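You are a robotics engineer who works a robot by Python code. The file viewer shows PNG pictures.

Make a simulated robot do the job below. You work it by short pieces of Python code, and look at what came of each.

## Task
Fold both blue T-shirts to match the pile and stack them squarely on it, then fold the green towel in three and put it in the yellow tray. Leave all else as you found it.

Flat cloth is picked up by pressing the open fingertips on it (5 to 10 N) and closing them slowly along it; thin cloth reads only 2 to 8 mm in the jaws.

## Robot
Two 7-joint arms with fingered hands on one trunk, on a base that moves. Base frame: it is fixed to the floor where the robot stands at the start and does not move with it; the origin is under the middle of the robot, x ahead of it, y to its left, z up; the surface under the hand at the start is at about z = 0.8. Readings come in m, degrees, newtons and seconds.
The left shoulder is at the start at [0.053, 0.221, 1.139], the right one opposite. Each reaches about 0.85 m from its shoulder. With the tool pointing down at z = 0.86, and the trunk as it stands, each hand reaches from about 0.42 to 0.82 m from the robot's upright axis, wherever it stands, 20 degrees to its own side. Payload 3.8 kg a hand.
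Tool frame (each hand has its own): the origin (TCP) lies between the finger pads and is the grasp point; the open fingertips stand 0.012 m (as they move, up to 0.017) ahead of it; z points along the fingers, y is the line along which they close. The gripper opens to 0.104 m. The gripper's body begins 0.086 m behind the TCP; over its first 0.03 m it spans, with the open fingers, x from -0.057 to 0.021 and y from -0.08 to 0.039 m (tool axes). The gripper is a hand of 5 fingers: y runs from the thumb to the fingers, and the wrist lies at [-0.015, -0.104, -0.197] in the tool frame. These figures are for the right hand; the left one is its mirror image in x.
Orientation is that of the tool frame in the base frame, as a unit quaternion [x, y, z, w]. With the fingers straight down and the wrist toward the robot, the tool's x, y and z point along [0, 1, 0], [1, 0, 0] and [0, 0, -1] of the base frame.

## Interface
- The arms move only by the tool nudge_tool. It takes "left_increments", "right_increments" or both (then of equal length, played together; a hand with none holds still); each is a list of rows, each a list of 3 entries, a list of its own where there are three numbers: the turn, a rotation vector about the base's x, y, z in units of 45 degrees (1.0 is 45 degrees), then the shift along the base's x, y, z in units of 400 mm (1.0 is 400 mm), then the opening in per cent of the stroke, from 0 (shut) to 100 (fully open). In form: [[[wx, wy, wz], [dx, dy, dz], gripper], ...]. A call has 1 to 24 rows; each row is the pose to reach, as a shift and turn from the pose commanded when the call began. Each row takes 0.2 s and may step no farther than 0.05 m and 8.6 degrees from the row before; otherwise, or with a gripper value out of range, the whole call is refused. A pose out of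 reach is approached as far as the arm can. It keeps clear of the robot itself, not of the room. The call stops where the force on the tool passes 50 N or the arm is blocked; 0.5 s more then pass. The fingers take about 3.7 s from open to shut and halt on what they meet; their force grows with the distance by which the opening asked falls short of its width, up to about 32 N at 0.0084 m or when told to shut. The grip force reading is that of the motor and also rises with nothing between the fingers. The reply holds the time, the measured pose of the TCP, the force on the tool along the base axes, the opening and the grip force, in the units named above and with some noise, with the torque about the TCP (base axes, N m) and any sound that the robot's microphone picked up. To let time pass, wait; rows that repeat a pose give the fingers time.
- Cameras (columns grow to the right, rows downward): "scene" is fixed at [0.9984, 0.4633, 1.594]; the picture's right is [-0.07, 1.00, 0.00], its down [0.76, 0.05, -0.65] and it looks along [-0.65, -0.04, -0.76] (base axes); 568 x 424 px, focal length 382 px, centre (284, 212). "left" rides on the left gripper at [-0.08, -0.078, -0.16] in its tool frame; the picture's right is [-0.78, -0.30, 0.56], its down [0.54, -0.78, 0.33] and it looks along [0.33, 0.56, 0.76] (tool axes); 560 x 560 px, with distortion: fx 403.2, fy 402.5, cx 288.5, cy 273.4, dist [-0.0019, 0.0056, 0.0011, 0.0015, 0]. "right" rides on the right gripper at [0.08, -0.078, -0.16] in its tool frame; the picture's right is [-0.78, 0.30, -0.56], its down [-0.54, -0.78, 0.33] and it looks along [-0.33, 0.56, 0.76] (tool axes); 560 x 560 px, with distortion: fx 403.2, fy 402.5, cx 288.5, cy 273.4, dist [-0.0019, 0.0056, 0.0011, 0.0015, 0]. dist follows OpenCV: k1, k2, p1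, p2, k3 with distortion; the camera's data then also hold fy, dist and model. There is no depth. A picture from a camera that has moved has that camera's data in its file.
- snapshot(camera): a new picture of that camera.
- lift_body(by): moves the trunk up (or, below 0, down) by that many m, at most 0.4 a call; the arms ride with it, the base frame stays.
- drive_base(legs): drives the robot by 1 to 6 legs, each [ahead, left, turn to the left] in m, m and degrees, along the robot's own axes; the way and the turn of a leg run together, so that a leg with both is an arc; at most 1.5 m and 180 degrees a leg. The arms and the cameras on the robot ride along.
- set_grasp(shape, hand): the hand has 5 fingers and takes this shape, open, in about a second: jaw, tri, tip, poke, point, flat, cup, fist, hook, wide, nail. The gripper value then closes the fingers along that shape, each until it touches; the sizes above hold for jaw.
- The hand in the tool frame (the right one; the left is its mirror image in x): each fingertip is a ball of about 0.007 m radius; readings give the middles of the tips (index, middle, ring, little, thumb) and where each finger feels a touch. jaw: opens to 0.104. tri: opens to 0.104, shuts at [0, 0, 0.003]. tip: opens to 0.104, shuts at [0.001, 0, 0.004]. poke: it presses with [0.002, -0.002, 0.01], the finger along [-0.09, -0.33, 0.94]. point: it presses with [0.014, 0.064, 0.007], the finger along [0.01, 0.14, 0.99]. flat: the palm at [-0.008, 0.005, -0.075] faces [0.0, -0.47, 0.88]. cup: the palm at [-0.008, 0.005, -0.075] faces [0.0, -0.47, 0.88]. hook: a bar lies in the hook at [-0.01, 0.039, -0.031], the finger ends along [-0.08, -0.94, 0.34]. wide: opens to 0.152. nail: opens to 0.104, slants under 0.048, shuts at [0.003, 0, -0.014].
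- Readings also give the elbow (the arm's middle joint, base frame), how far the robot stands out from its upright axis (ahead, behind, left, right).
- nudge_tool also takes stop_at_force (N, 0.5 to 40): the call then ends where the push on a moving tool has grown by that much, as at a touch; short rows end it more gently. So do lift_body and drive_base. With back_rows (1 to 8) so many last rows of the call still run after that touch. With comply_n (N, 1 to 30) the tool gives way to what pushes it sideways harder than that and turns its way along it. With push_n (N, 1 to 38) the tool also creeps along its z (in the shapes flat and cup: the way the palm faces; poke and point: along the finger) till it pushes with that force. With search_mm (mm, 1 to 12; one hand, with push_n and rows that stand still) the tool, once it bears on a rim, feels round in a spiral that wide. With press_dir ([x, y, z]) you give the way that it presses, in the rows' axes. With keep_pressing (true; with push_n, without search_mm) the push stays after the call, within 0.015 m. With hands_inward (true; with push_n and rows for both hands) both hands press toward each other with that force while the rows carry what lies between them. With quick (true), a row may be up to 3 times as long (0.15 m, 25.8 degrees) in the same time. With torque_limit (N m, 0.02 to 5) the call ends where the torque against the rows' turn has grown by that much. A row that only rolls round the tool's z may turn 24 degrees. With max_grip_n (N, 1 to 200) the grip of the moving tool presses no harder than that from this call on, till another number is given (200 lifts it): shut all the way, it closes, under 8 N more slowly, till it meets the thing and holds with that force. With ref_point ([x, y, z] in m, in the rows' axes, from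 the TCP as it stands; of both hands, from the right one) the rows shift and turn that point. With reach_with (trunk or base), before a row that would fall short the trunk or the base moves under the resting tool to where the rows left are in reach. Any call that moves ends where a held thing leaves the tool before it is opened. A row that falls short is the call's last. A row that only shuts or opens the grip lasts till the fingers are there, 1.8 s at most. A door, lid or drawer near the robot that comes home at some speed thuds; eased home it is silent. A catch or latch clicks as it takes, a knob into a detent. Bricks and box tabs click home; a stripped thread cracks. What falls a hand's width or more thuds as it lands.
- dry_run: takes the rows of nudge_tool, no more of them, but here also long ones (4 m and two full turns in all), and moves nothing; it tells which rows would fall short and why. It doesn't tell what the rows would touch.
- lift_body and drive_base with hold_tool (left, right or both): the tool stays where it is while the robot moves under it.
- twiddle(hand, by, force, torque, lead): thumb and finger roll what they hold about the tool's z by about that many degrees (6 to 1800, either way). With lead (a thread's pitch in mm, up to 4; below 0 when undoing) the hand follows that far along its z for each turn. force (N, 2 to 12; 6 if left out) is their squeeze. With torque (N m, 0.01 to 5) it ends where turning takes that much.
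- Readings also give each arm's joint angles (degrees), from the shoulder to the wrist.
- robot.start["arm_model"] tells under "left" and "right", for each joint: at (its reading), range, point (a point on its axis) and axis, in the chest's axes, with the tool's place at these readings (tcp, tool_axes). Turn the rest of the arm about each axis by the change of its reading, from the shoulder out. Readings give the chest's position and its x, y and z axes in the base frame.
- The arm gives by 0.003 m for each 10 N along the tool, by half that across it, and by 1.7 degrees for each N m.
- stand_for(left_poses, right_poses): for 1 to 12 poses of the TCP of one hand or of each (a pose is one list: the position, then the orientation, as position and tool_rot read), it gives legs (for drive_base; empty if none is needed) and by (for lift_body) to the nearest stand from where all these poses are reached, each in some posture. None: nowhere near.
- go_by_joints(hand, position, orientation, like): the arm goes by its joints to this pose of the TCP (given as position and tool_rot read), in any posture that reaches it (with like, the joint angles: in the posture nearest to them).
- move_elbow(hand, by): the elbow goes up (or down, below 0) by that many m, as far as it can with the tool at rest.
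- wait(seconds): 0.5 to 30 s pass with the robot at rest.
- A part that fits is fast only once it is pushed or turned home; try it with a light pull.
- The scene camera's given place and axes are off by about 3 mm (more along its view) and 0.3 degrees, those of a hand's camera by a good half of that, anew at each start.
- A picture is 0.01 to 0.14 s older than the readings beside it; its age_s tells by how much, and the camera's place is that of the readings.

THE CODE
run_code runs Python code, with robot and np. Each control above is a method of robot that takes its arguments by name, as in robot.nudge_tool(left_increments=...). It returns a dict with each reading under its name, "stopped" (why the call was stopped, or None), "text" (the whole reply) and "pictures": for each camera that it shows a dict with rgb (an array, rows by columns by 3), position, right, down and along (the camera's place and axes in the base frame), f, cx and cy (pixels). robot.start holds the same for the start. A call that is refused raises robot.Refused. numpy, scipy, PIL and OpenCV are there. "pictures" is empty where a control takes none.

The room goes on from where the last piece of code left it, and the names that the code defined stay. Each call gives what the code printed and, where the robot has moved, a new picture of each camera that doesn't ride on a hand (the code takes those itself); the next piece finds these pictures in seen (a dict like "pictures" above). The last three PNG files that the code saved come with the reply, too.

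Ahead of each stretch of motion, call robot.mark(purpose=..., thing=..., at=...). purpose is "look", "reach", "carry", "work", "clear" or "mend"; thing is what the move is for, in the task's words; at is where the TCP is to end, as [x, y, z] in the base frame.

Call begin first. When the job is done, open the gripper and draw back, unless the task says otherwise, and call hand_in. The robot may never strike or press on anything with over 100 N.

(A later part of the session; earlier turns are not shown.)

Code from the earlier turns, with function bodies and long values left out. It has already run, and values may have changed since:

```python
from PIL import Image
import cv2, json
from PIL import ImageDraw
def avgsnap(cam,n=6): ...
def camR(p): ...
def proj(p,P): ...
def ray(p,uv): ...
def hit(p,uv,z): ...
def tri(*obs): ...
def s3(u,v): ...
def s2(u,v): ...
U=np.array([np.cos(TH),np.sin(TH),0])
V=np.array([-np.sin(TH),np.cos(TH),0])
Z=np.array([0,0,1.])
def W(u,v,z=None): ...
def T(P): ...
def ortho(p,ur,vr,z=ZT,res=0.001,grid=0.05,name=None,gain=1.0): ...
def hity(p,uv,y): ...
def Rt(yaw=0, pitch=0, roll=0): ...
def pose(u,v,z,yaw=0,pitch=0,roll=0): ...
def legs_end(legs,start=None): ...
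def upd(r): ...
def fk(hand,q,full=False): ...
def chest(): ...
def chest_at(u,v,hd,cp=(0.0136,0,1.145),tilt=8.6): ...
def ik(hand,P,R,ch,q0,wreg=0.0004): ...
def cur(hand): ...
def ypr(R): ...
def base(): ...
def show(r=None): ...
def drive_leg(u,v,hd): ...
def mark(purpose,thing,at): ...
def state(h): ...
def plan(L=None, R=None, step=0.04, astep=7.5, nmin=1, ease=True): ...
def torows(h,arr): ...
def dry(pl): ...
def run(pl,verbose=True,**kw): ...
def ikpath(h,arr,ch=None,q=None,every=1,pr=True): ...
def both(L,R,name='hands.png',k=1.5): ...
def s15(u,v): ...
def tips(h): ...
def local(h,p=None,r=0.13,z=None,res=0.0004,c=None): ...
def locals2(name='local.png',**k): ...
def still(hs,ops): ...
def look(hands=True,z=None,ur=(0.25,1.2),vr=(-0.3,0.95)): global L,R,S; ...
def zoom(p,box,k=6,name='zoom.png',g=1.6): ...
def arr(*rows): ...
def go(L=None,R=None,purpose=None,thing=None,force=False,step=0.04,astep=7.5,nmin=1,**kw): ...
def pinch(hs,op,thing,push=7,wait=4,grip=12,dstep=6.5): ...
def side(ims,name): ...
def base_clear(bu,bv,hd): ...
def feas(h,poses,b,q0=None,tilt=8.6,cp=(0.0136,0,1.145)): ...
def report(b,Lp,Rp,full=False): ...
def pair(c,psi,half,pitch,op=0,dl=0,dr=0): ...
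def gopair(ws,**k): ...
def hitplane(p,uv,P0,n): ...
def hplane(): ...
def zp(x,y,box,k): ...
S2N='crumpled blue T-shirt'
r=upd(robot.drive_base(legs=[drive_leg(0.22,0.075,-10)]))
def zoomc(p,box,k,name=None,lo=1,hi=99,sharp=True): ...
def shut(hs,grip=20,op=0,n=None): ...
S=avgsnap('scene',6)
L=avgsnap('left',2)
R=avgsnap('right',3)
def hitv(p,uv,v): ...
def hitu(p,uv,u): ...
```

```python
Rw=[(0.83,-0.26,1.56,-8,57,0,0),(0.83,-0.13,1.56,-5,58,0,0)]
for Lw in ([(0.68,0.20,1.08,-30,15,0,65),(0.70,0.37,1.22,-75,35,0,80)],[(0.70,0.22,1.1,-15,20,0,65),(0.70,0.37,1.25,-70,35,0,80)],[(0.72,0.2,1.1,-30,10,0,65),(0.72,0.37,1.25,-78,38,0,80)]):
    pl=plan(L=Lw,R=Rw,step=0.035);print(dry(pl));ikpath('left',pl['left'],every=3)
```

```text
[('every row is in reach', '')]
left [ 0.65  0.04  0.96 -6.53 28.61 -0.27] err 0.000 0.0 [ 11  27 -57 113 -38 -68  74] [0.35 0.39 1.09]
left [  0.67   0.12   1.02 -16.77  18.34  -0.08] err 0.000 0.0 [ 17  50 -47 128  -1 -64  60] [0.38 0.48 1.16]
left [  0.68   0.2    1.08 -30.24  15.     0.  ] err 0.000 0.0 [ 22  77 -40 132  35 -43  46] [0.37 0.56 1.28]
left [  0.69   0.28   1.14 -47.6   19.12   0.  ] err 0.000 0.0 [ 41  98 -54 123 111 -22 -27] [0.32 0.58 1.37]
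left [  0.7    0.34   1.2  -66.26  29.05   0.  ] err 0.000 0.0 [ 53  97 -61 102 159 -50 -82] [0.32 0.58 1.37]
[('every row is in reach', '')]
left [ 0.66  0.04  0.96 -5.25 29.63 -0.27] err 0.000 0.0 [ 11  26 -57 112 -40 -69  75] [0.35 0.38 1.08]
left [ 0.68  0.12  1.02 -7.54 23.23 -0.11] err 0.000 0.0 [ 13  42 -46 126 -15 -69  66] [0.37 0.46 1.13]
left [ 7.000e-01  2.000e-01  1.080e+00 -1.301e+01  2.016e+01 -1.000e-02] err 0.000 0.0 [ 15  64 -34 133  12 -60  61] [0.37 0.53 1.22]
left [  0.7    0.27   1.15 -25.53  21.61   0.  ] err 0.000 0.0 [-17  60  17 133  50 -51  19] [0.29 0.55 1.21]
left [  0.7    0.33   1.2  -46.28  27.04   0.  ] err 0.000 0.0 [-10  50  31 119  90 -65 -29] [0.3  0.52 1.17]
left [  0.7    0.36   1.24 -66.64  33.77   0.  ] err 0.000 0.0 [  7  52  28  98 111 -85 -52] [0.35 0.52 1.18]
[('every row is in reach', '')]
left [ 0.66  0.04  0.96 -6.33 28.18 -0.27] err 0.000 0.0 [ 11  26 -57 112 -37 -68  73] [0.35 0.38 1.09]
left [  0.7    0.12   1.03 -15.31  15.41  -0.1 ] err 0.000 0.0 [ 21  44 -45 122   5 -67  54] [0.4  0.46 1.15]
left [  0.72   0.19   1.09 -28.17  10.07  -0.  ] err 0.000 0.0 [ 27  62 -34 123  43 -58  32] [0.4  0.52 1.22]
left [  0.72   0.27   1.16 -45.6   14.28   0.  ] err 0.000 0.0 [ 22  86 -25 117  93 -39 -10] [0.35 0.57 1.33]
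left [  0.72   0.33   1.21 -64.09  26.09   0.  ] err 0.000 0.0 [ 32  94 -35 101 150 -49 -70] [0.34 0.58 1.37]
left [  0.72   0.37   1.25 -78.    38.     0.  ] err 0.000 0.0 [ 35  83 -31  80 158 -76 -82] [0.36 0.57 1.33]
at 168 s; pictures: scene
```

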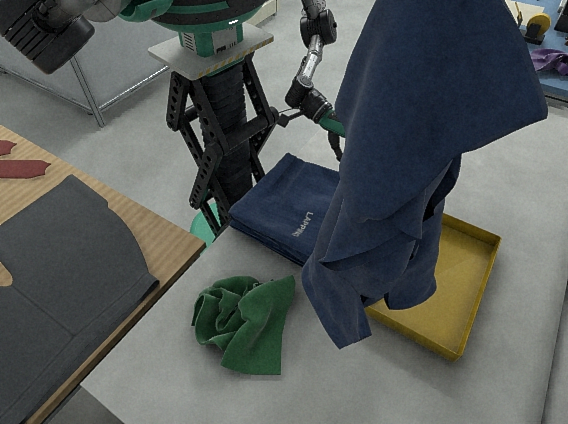

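```python
go(L=[(0.70,0.22,1.1,-15,20,0,65),(0.70,0.37,1.25,-70,35,0,80)],R=Rw,purpose='carry',thing=S2N,step=0.035)
mark('carry',S2N,(0.72,0.26,1.56))
r=upd(robot.drive_base(legs=[drive_leg(0.10,0.47,-10)]));show(r)
S=avgsnap('scene',8);L=avgsnap('left',6);SH2=S;LH2=L
zoom(L,(0,0,560,560),k=2,name='left.png');zoomc(S,(300,0,520,200),5,'zoom.png')
```

```text
stopped: None []
t 171.7 base [  0.212   0.078 -10.2  ] trunk [-0.419, 0.037] out [0.66, 0.35, 0.61, 0.44]
left [0.7   0.37  1.251] [-69.8  35.1  -0. ] F [-0.4 -0.  -0.3] gap 0.0834 gf 0.0 q [  0 117 -24  94  19  63  72] el [0.34 0.55 1.47]
right [ 0.83 -0.13  1.56] [-5.2 58.3 -0.2] F [-0.4  0.1 -1.2] gap 0.0042 gf 22.3 q [ 97  33 -61  91  22 -60  55] el [ 0.42 -0.32  1.4 ]
stopped: None []
t 175.0 base [ 0.098  0.455 -9.7  ] trunk [-0.42, 0.036] out [0.66, 0.35, 0.61, 0.43]
left [0.582 0.757 1.25 ] [-69.4  35.3  -0.1] F [-0.3  0.2 -0.2] gap 0.0834 gf 0.1 q [  0 117 -24  94  19  63  72] el [0.22 0.93 1.47]
right [0.717 0.259 1.56 ] [-4.5 58.2 -0.4] F [-0.3  0.5 -1.1] gap 0.0042 gf 21.7 q [ 97  33 -61  91  22 -60  55] el [0.3  0.06 1.4 ]
at 176 s; pictures: scene, left.png, zoom.png
```

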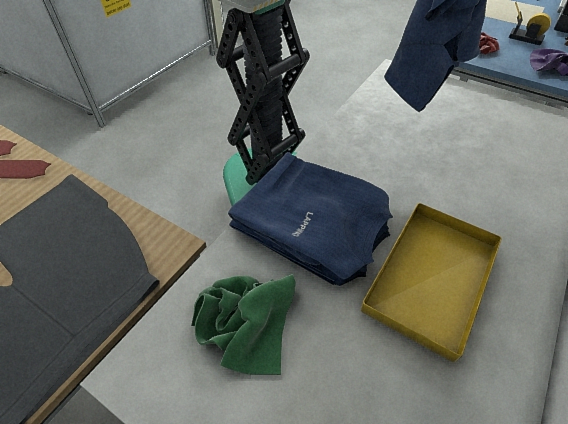

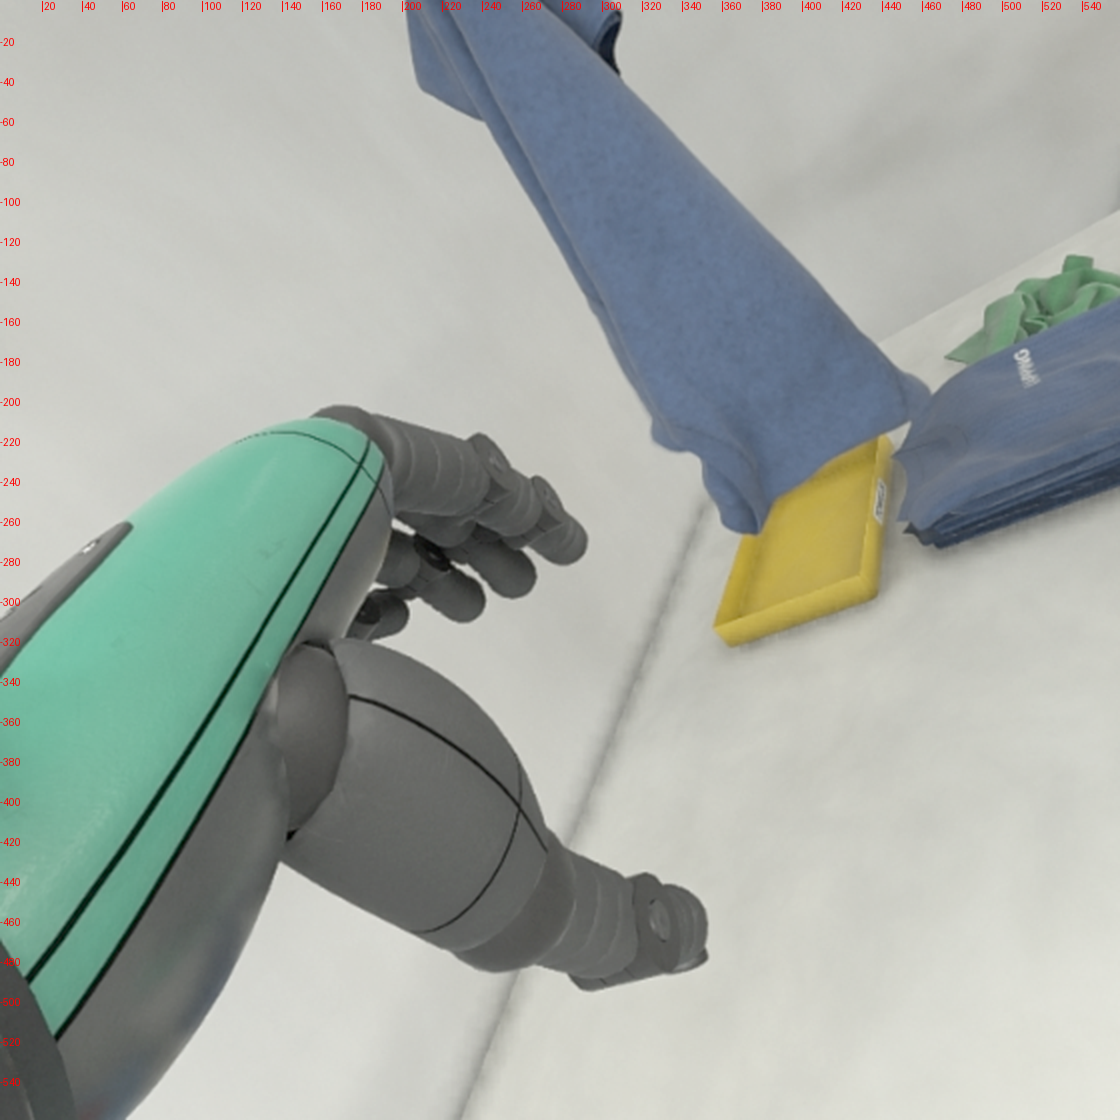

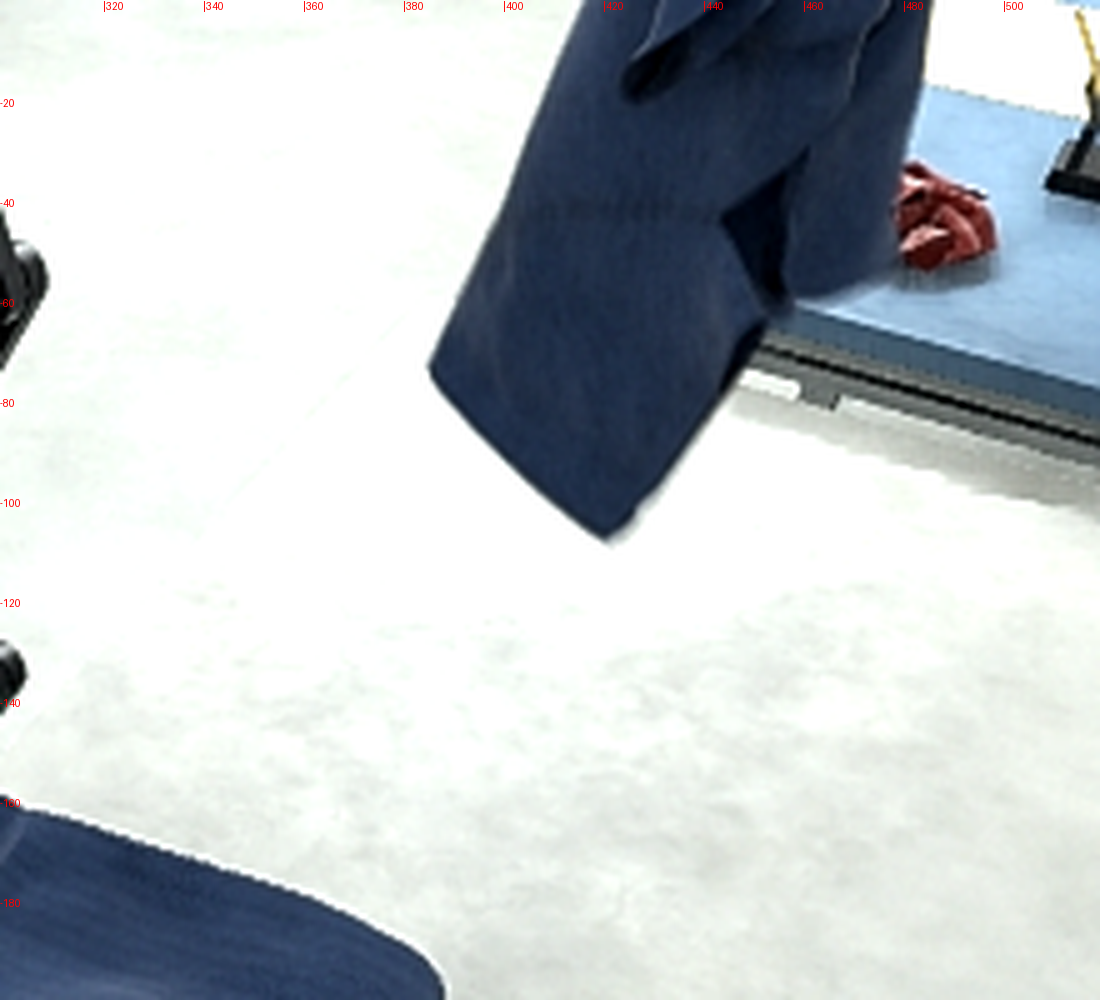

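```python
Rw=[(0.78,0.27,1.52,20,56,0,0),(0.79,0.27,1.42,38,50,0,0),(0.72,0.34,1.28,42,42,0,0),(0.60,0.47,1.06,45,25,0,0),(0.50,0.58,0.88,48,15,0,0)]
go(R=Rw,purpose='work',thing=S2N,step=0.035)
S=avgsnap('scene',8);L=avgsnap('left',4);R=avgsnap('right',4);both(L,R);zoomc(S,(280,30,520,230),5,'zoom.png')
```

```text
stopped: None []
t 184.9 base [ 0.098  0.454 -9.7  ] trunk [-0.42, 0.036] out [0.49, 0.35, 0.61, 0.33]
left [0.583 0.754 1.25 ] [-69.3  35.1  -0. ] F [-0.4 -0.   0.1] gap 0.0834 gf 0.0 q [  0 117 -24  94  19  63  72] el [0.22 0.93 1.47]
right [0.5  0.58 0.88] [47.6 14.8  0. ] F [-0.1  0.   0. ] gap 0.0037 gf 22.7 q [ 37  10 -81  83  16 -32  29] el [0.25 0.18 1.12]
at 185 s; pictures: scene, hands.png, zoom.png
```

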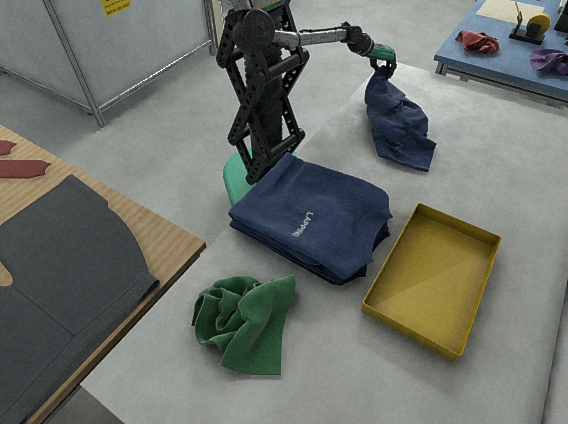

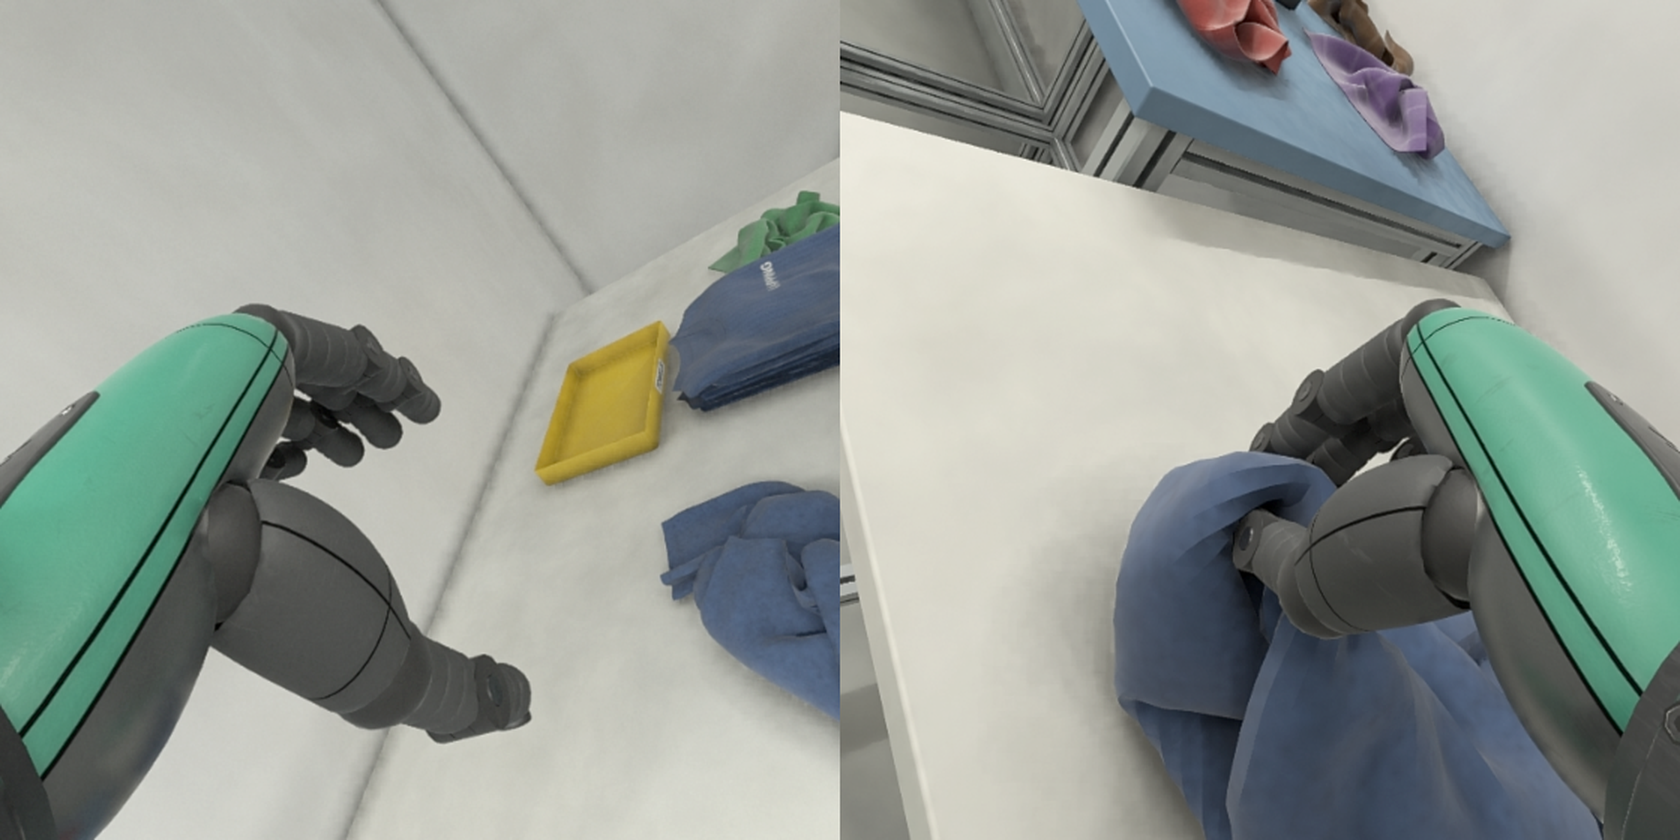

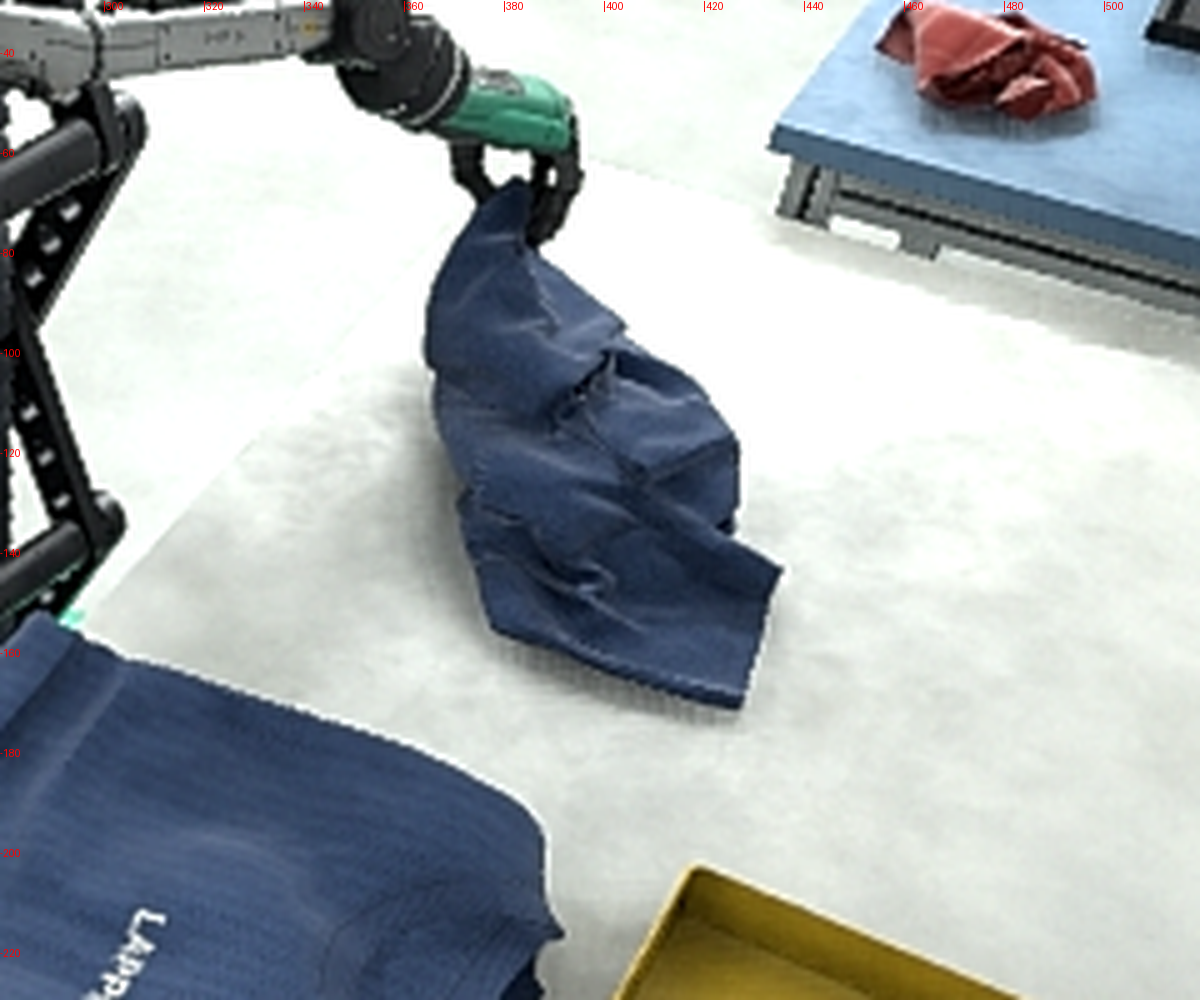

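```python
mark('clear',S2N,(0.55,0.28,1.03))
run({'right':arr((0.497,0.583,0.87,48,12,0,10),(0.495,0.585,0.865,48,10,0,20),(0.495,0.585,0.865,48,8,0,30),(0.495,0.585,0.87,48,6,0,40))},verbose=False)
go(R=[(0.495,0.57,0.95,42,0,0,50),(0.52,0.42,1.02,25,-8,0,50),(0.56,0.29,1.03,10,-15,0,50)])
p=pose(0.66,0.56,1.06,-70,-10)
q,e,ea,el=ik('left',np.array(p[:3]),Rt(-70,-10),chest(),np.array([45,40,-35,80,70,-70,-40.]));print(q.round(),e,T(el))
mark('reach',S2N,(0.66,0.56,1.06))
r=upd(robot.go_by_joints(hand='left',position=p[:3],orientation=p[3:],like=[float(x) for x in q]));show(r)
S=avgsnap('scene',8);L=avgsnap('left',8);R=avgsnap('right',8);LB,RB,SB=L,R,S
zoomc(L,(0,0,560,560),2,'left.png');zoomc(R,(0,0,560,560),2,'right.png')
```

```text
stopped: None []
t 189.2 base [ 0.098  0.454 -9.7  ] trunk [-0.42, 0.036] out [0.56, 0.35, 0.61, 0.44]
left [0.583 0.754 1.25 ] [-69.3  35.1  -0. ] F [-0.2 -0.   0. ] gap 0.0834 gf 0.1 q [  0 117 -24  94  19  63  72] el [0.22 0.93 1.47]
right [0.561 0.29  1.03 ] [ 10.2 -14.8   0.1] F [-0.3  0.2 -0.1] gap 0.0504 gf 0.0 q [ 54  34 -61  98  49 -81  34] el [0.26 0.06 1.21]
[ 50.  37. -40.  81.  69. -82. -34.] 3.2804359425653984e-07 [0.37330596 0.79478512 1.20738826]
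stopped: None []
t 192.9 base [ 0.098  0.454 -9.8  ] trunk [-0.42, 0.036] out [0.61, 0.35, 0.46, 0.44]
left [0.66 0.56 1.06] [-70.1 -10.   -0.1] F [-0.2 -0.1 -0.6] gap 0.0836 gf 0.0 q [ 50  37 -40  81  70 -82 -34] el [0.37 0.8  1.21]
right [0.56 0.29 1.03] [ 10.  -14.8  -0.1] F [-0.2 -0.1 -0.2] gap 0.0504 gf 0.0 q [ 54  34 -62  98  49 -81  34] el [0.26 0.06 1.21]
at 193 s; pictures: scene, left.png, right.png
```

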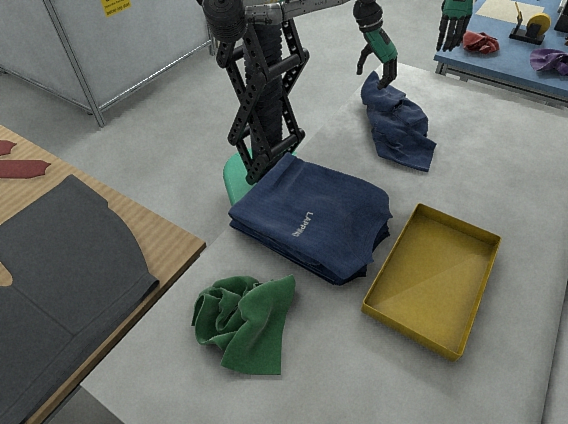

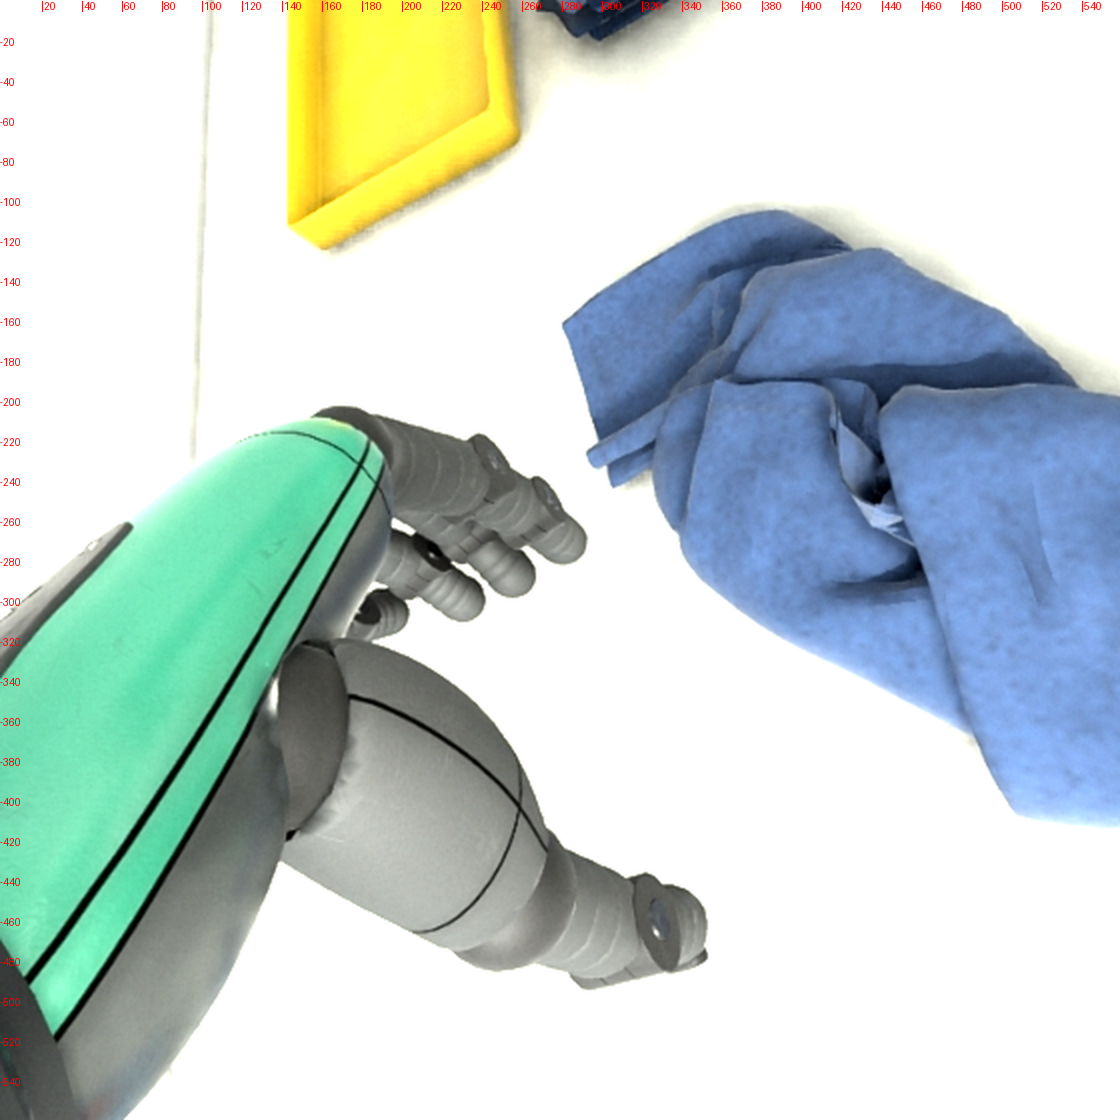

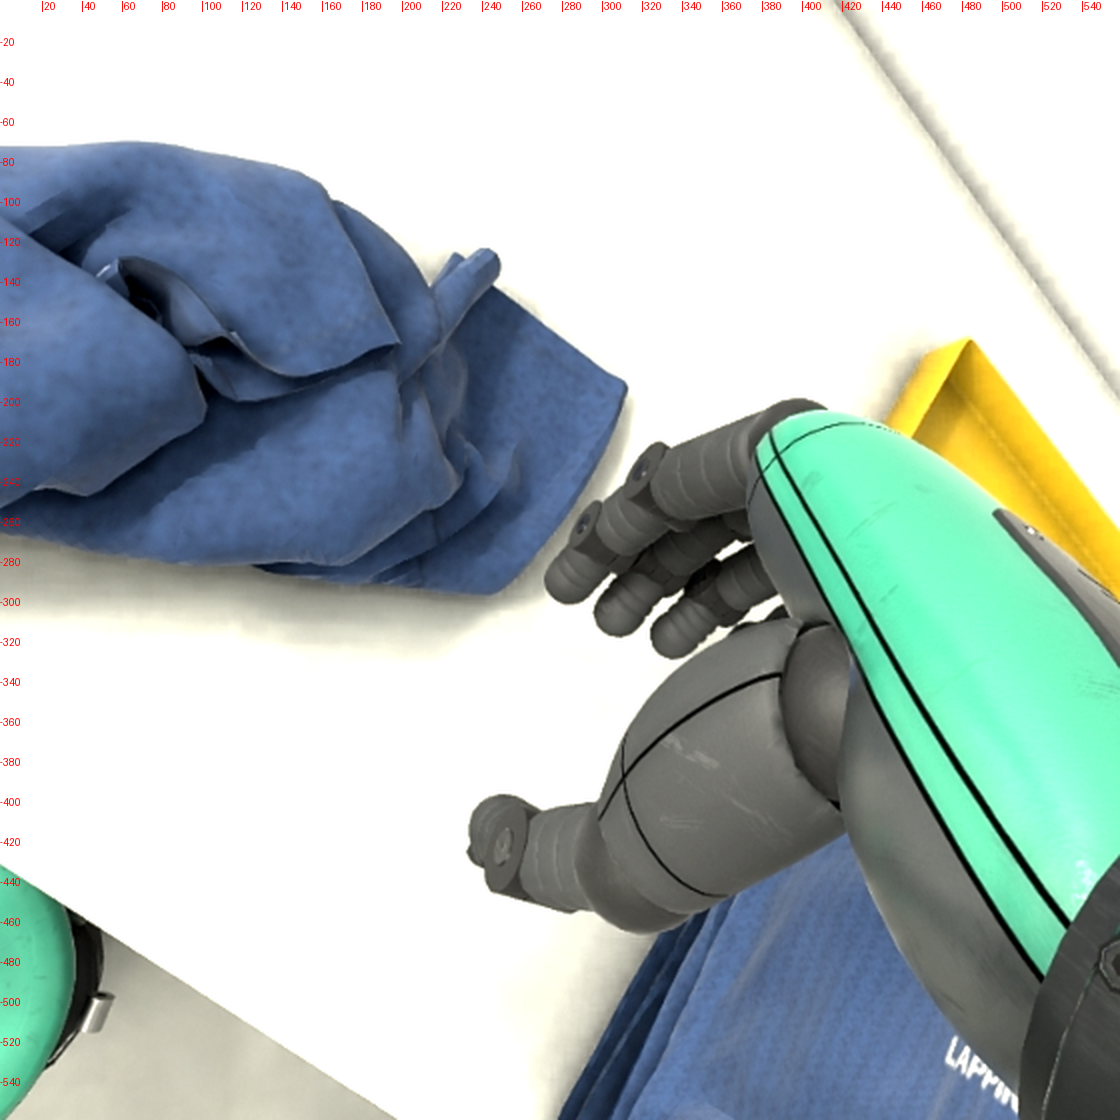

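```python
zoomc(RB,(0,60,320,305),4,'right.png');zoomc(LB,(275,95,560,420),4,'left.png')
for nm,a,b in (('corner',(198,171),(357,188.5)),('slv',(312,191),(281,160)),('slv2',(243,124),(293,227)),('kink',(117,166),(414,192)),('bend',(160,92),(340,272))):
    X,er=tri((RB,a),(LB,b));print(nm,T(X).round(3),round(er[0],4))
side([ortho(p,(0.4,0.85),(0.2,0.7),z=0.85,res=0.0007,gain=1.7) for p in (LB,RB)],'local.png')
```

```text
corner [0.679 0.384 0.856] 0.0007
slv [0.792 0.279 0.805] 0.0009
slv2 [0.776 0.388 0.821] 0.0004
kink [0.618 0.424 0.893] 0.0
bend [0.721 0.461 0.833] 0.0016
at 193 s; pictures: right.png, left.png, local.png
```

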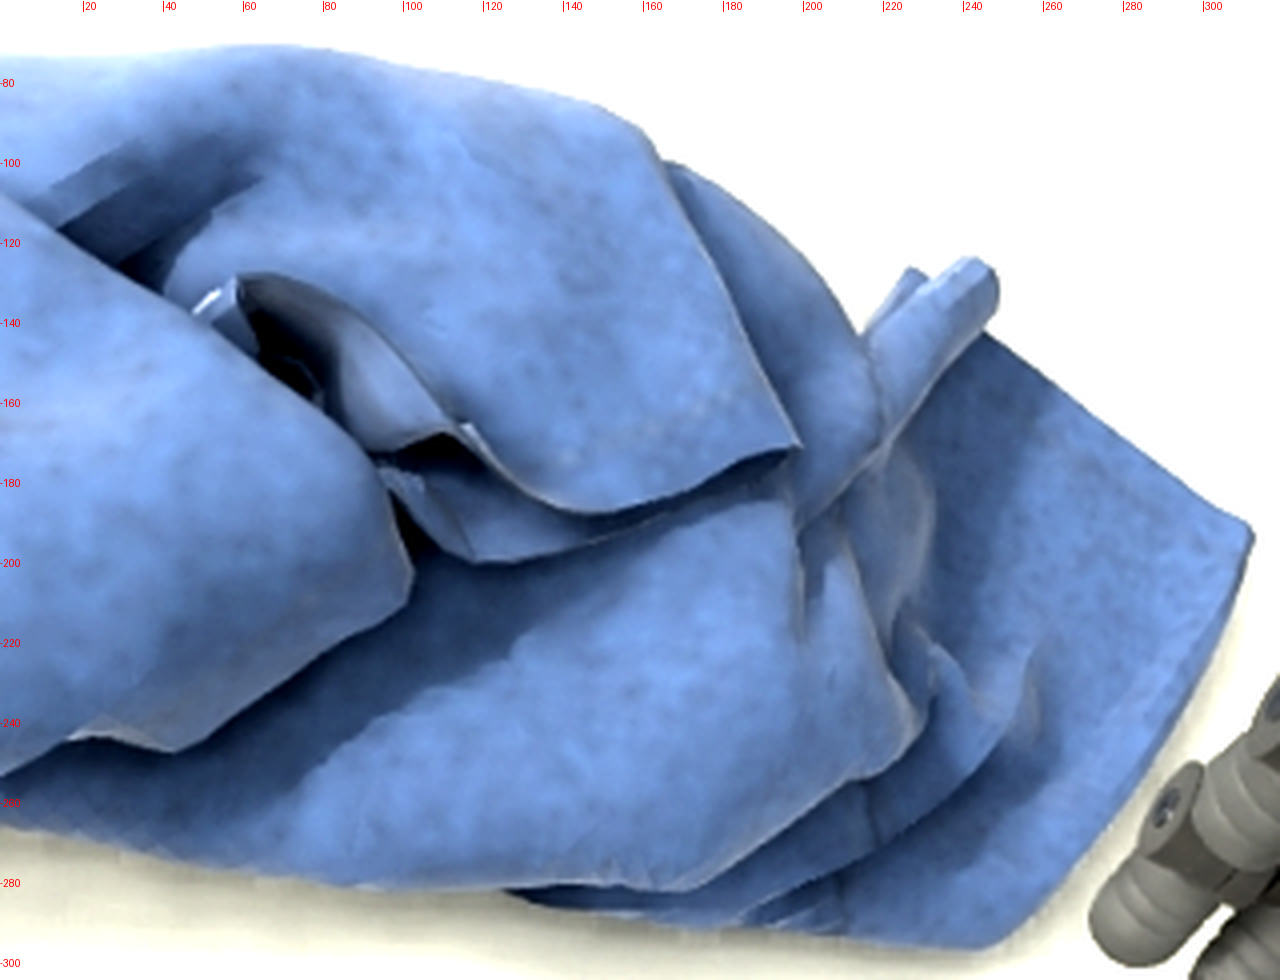

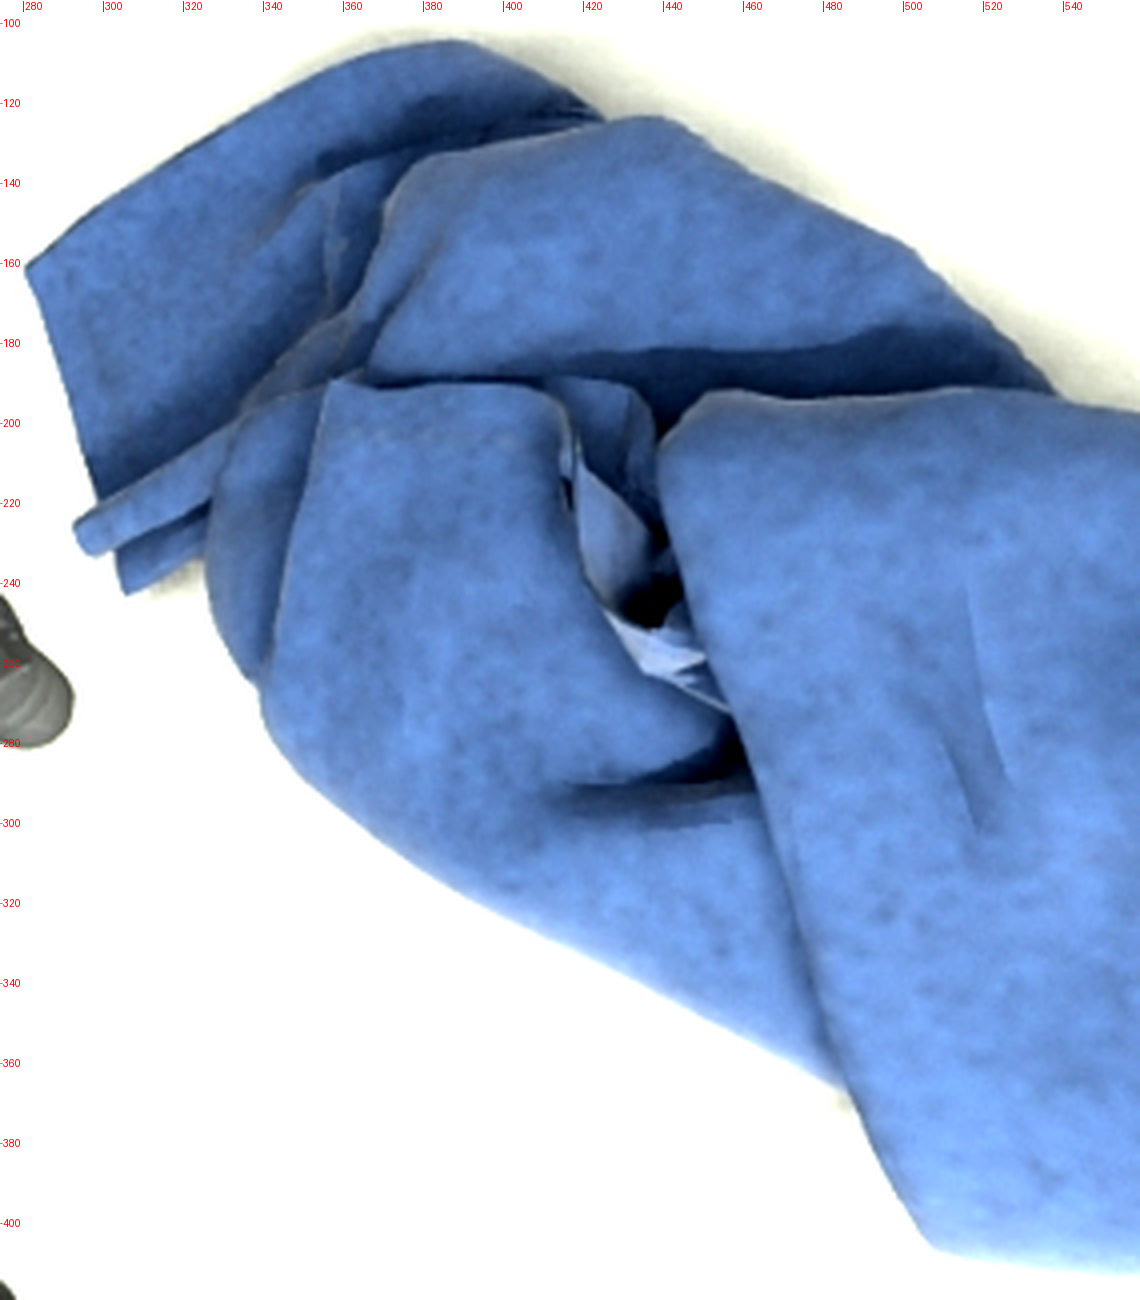

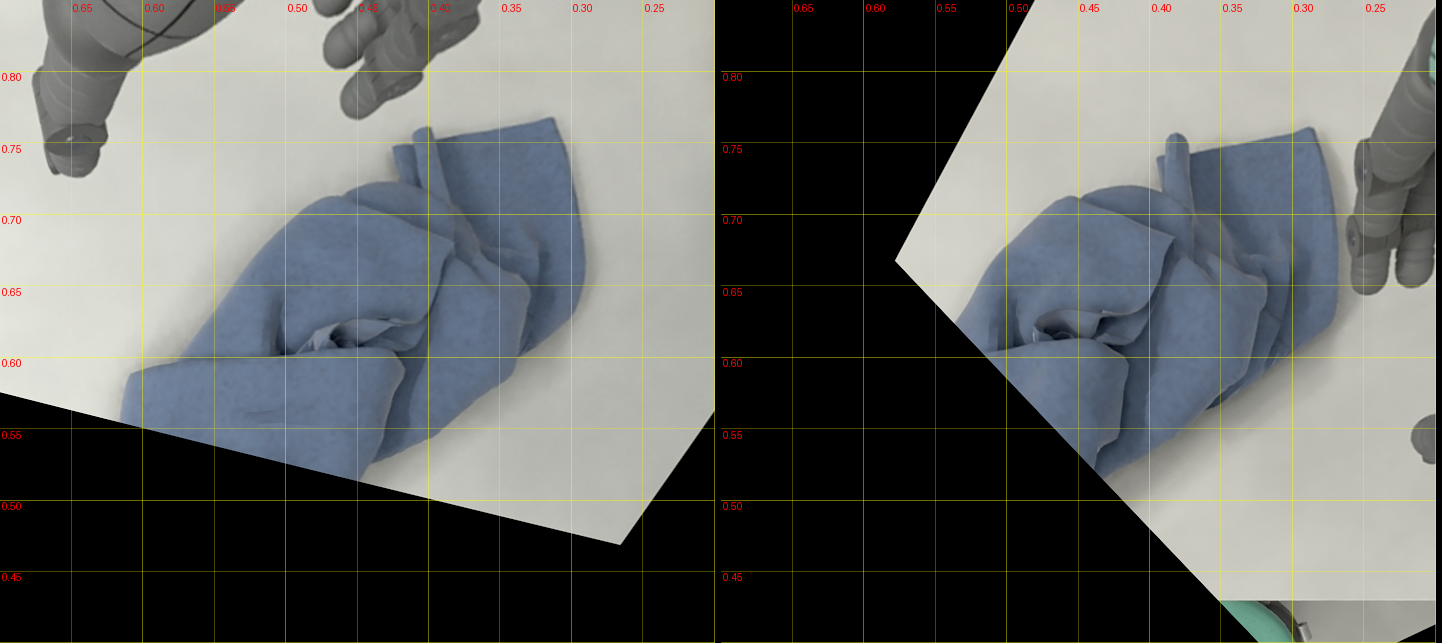

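```python
from scipy.ndimage import gaussian_filter,uniform_filter,median_filter
def sweep(ps,ur,vr,zs,res=0.0015,win=11):
    us=np.arange(ur[1],ur[0],-res);vs=np.arange(vr[1],vr[0],-res);uu,vv=np.meshgrid(us,vs,indexing='ij')
    gs=[np.log(p['rgb'].astype(np.float32).mean(2)+8) for p in ps];sc=[]
    for z in zs:
        P=uu[...,None]*U+vv[...,None]*V+z*Z;ims=[]
        for p,g in zip(ps,gs):
            m=proj(p,P).astype(np.float32);a=cv2.remap(g,m[...,0],m[...,1],cv2.INTER_LINEAR)
            a=gaussian_filter(a,0.7)-gaussian_filter(a,4);a=a/np.sqrt(gaussian_filter(a*a,3)+1e-5);ims.append(a)
        s=0;n=0
        for i in range(len(ims)):
            for j in range(i): s=s+gaussian_filter(ims[i]*ims[j],win/2.5);n+=1
        sc.append(s/n)
    sc=gaussian_filter(np.array(sc),(0.7,0,0));return us,vs,np.array(zs)[sc.argmax(0)],sc.max(0)
def showh(H,name,lo=0.80,hi=0.91,k=4,thr=0.25):
    us,vs,z,c=H;col=cv2.applyColorMap((np.clip((z-lo)/(hi-lo),0,1)*255).astype(np.uint8),cv2.COLORMAP_TURBO)[...,::-1].copy();col[c<thr]=60
    I=Image.fromarray(col).resize((len(vs)*k,len(us)*k),Image.NEAREST);d=ImageDraw.Draw(I);res=us[0]-us[1]
    for u in np.arange(np.ceil(us[-1]/0.02)*0.02,us[0],0.02):
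        d.text((0,(us[0]-u)/res*k),'%.2f'%u,fill=(255,255,255))
        for v in np.arange(np.ceil(vs[-1]/0.02)*0.02,vs[0],0.02):
            i=int((us[0]-u)/res);j=int((vs[0]-v)/res)
            if i<len(us) and j<len(vs) and c[i,j]>thr: d.text((j*k-8,i*k-4),'%d'%round((z[i,j]-0.8)*1000),fill=(0,0,0))
    for v in np.arange(np.ceil(vs[-1]/0.02)*0.02,vs[0],0.02): d.text(((vs[0]-v)/res*k,0),'%.2f'%v,fill=(255,255,255))
    I.save(name);return I
H=sweep([LB,RB],(0.52,0.80),(0.26,0.56),np.arange(0.795,0.92,0.002));showh(H,'h.png',k=5)
```

```text
at 193 s; pictures: h.png
```

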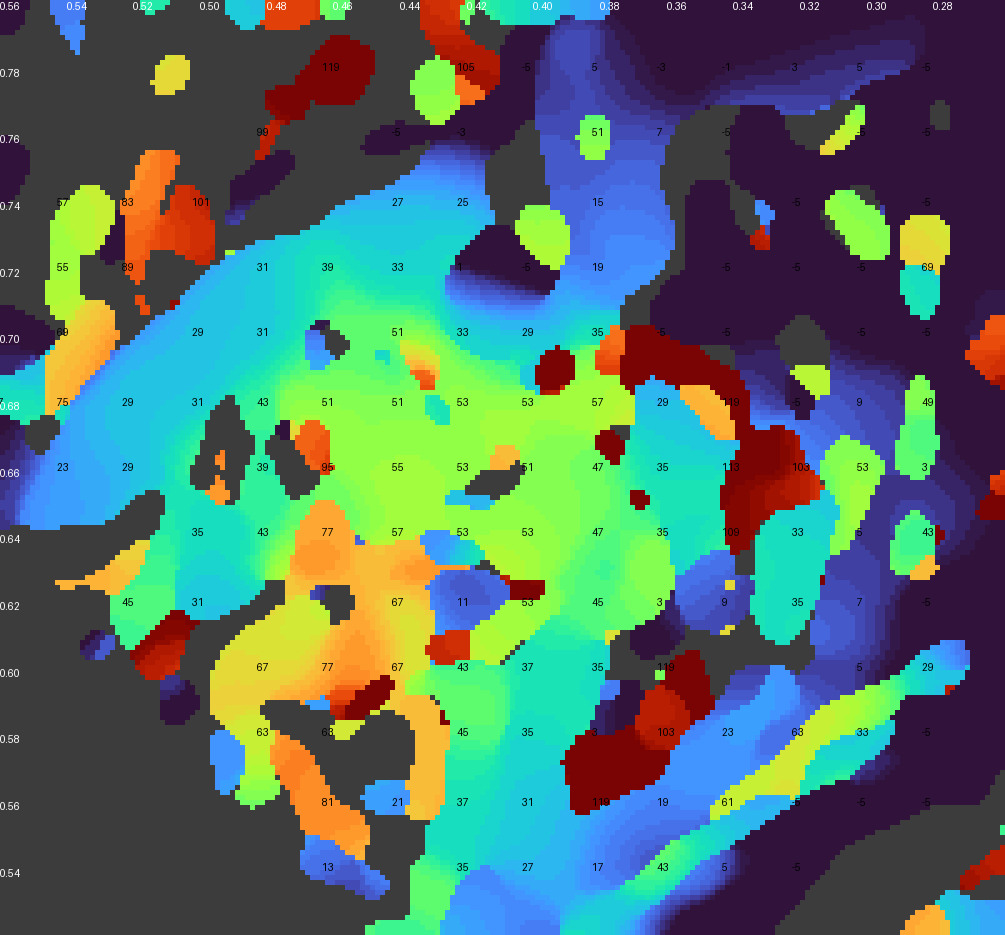

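```python
go(L=[(0.672,0.46,0.97,-42,-15,0,50),(0.676,0.413,0.905,-28,-20,0,42)],purpose='reach',thing=S2N,step=0.03)
L=avgsnap('left',4);LC=L;zoomc(L,(160,130,560,530),3,'left.png');local('left',L,z=0.854,r=0.1).save('local.png')
```

```text
stopped: None []
t 195.1 base [ 0.098  0.454 -9.7  ] trunk [-0.42, 0.036] out [0.66, 0.35, 0.33, 0.44]
left [0.676 0.413 0.906] [-28.1 -20.2  -0.1] F [-0.6  0.1 -0.3] gap 0.042 gf 0.0 q [ 54   3 -52  41  38 -66  11] el [0.39 0.62 1.19]
right [0.561 0.29  1.03 ] [ 10.  -14.8  -0.1] F [-0.2 -0.  -0.2] gap 0.0504 gf 0.1 q [ 54  34 -62  98  49 -81  34] el [0.26 0.06 1.21]
at 195 s; pictures: scene, left.png, local.png
```

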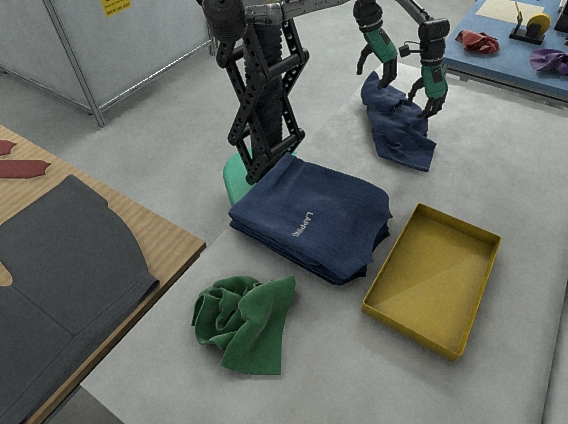

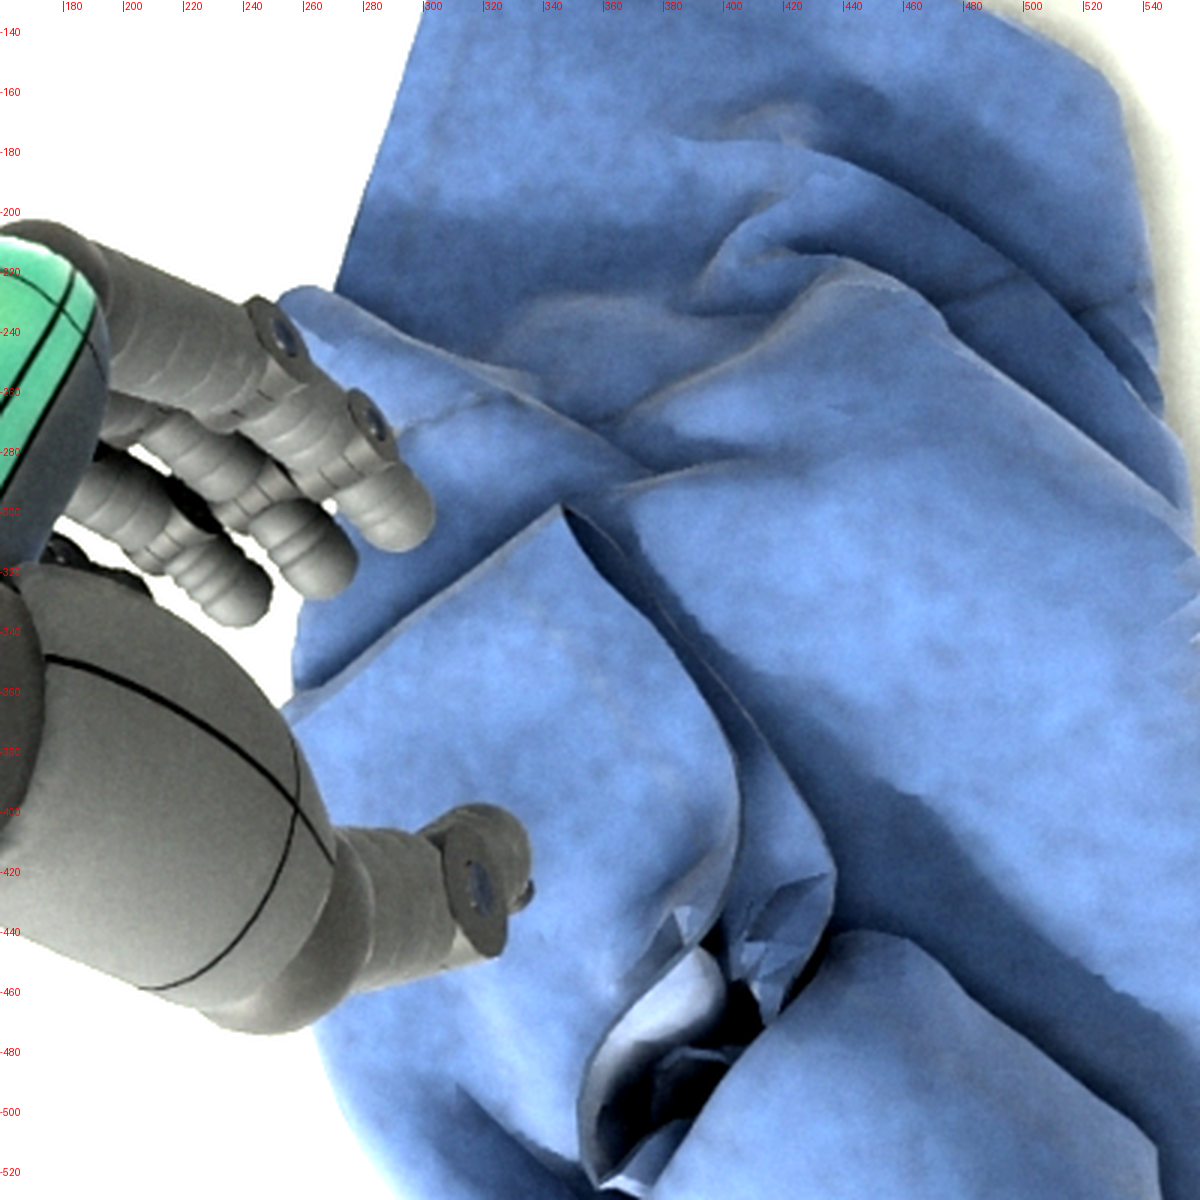

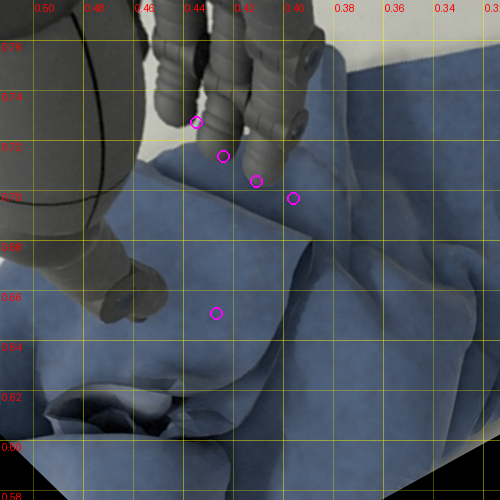

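```python
go(L=[(0.677,0.416,0.854,-26,-22,0,42)],step=0.02)
mark('work',S2N,(0.677,0.416,0.854));shut(['left'],24)
go(L=[(0.675,0.418,0.95,-24,-10,0,0)],purpose='carry',thing=S2N,step=0.025)
S=avgsnap('scene',4);L=avgsnap('left',2);R=avgsnap('right',2);both(L,R);zoomc(S,(280,0,520,200),5,'zoom.png')
```

```text
DRY: [('left hand would fall short', 'row 4 (row 4: the arm is stretched; short by 0.007 m and 0.0 degrees; the last pose is in reach with the trunk moved by -0.1 m; with reach_with the robot looks for a place from which the rows are in reach)')]
Traceback (most recent call last):
  File "code66", line 2, in <module>
    go(L=[(0.677,0.416,0.854,-26,-22,0,42)],step=0.02)
    ~~^^^^^^^^^^^^^^^^^^^^^^^^^^^^^^^^^^^^^^^^^^^^^^^^
  File "code19", line 6, in go
    if not force: raise RuntimeError('short')
                  ^^^^^^^^^^^^^^^^^^^^^^^^^^^
RuntimeError: short
at 195 s; pictures: scene
```

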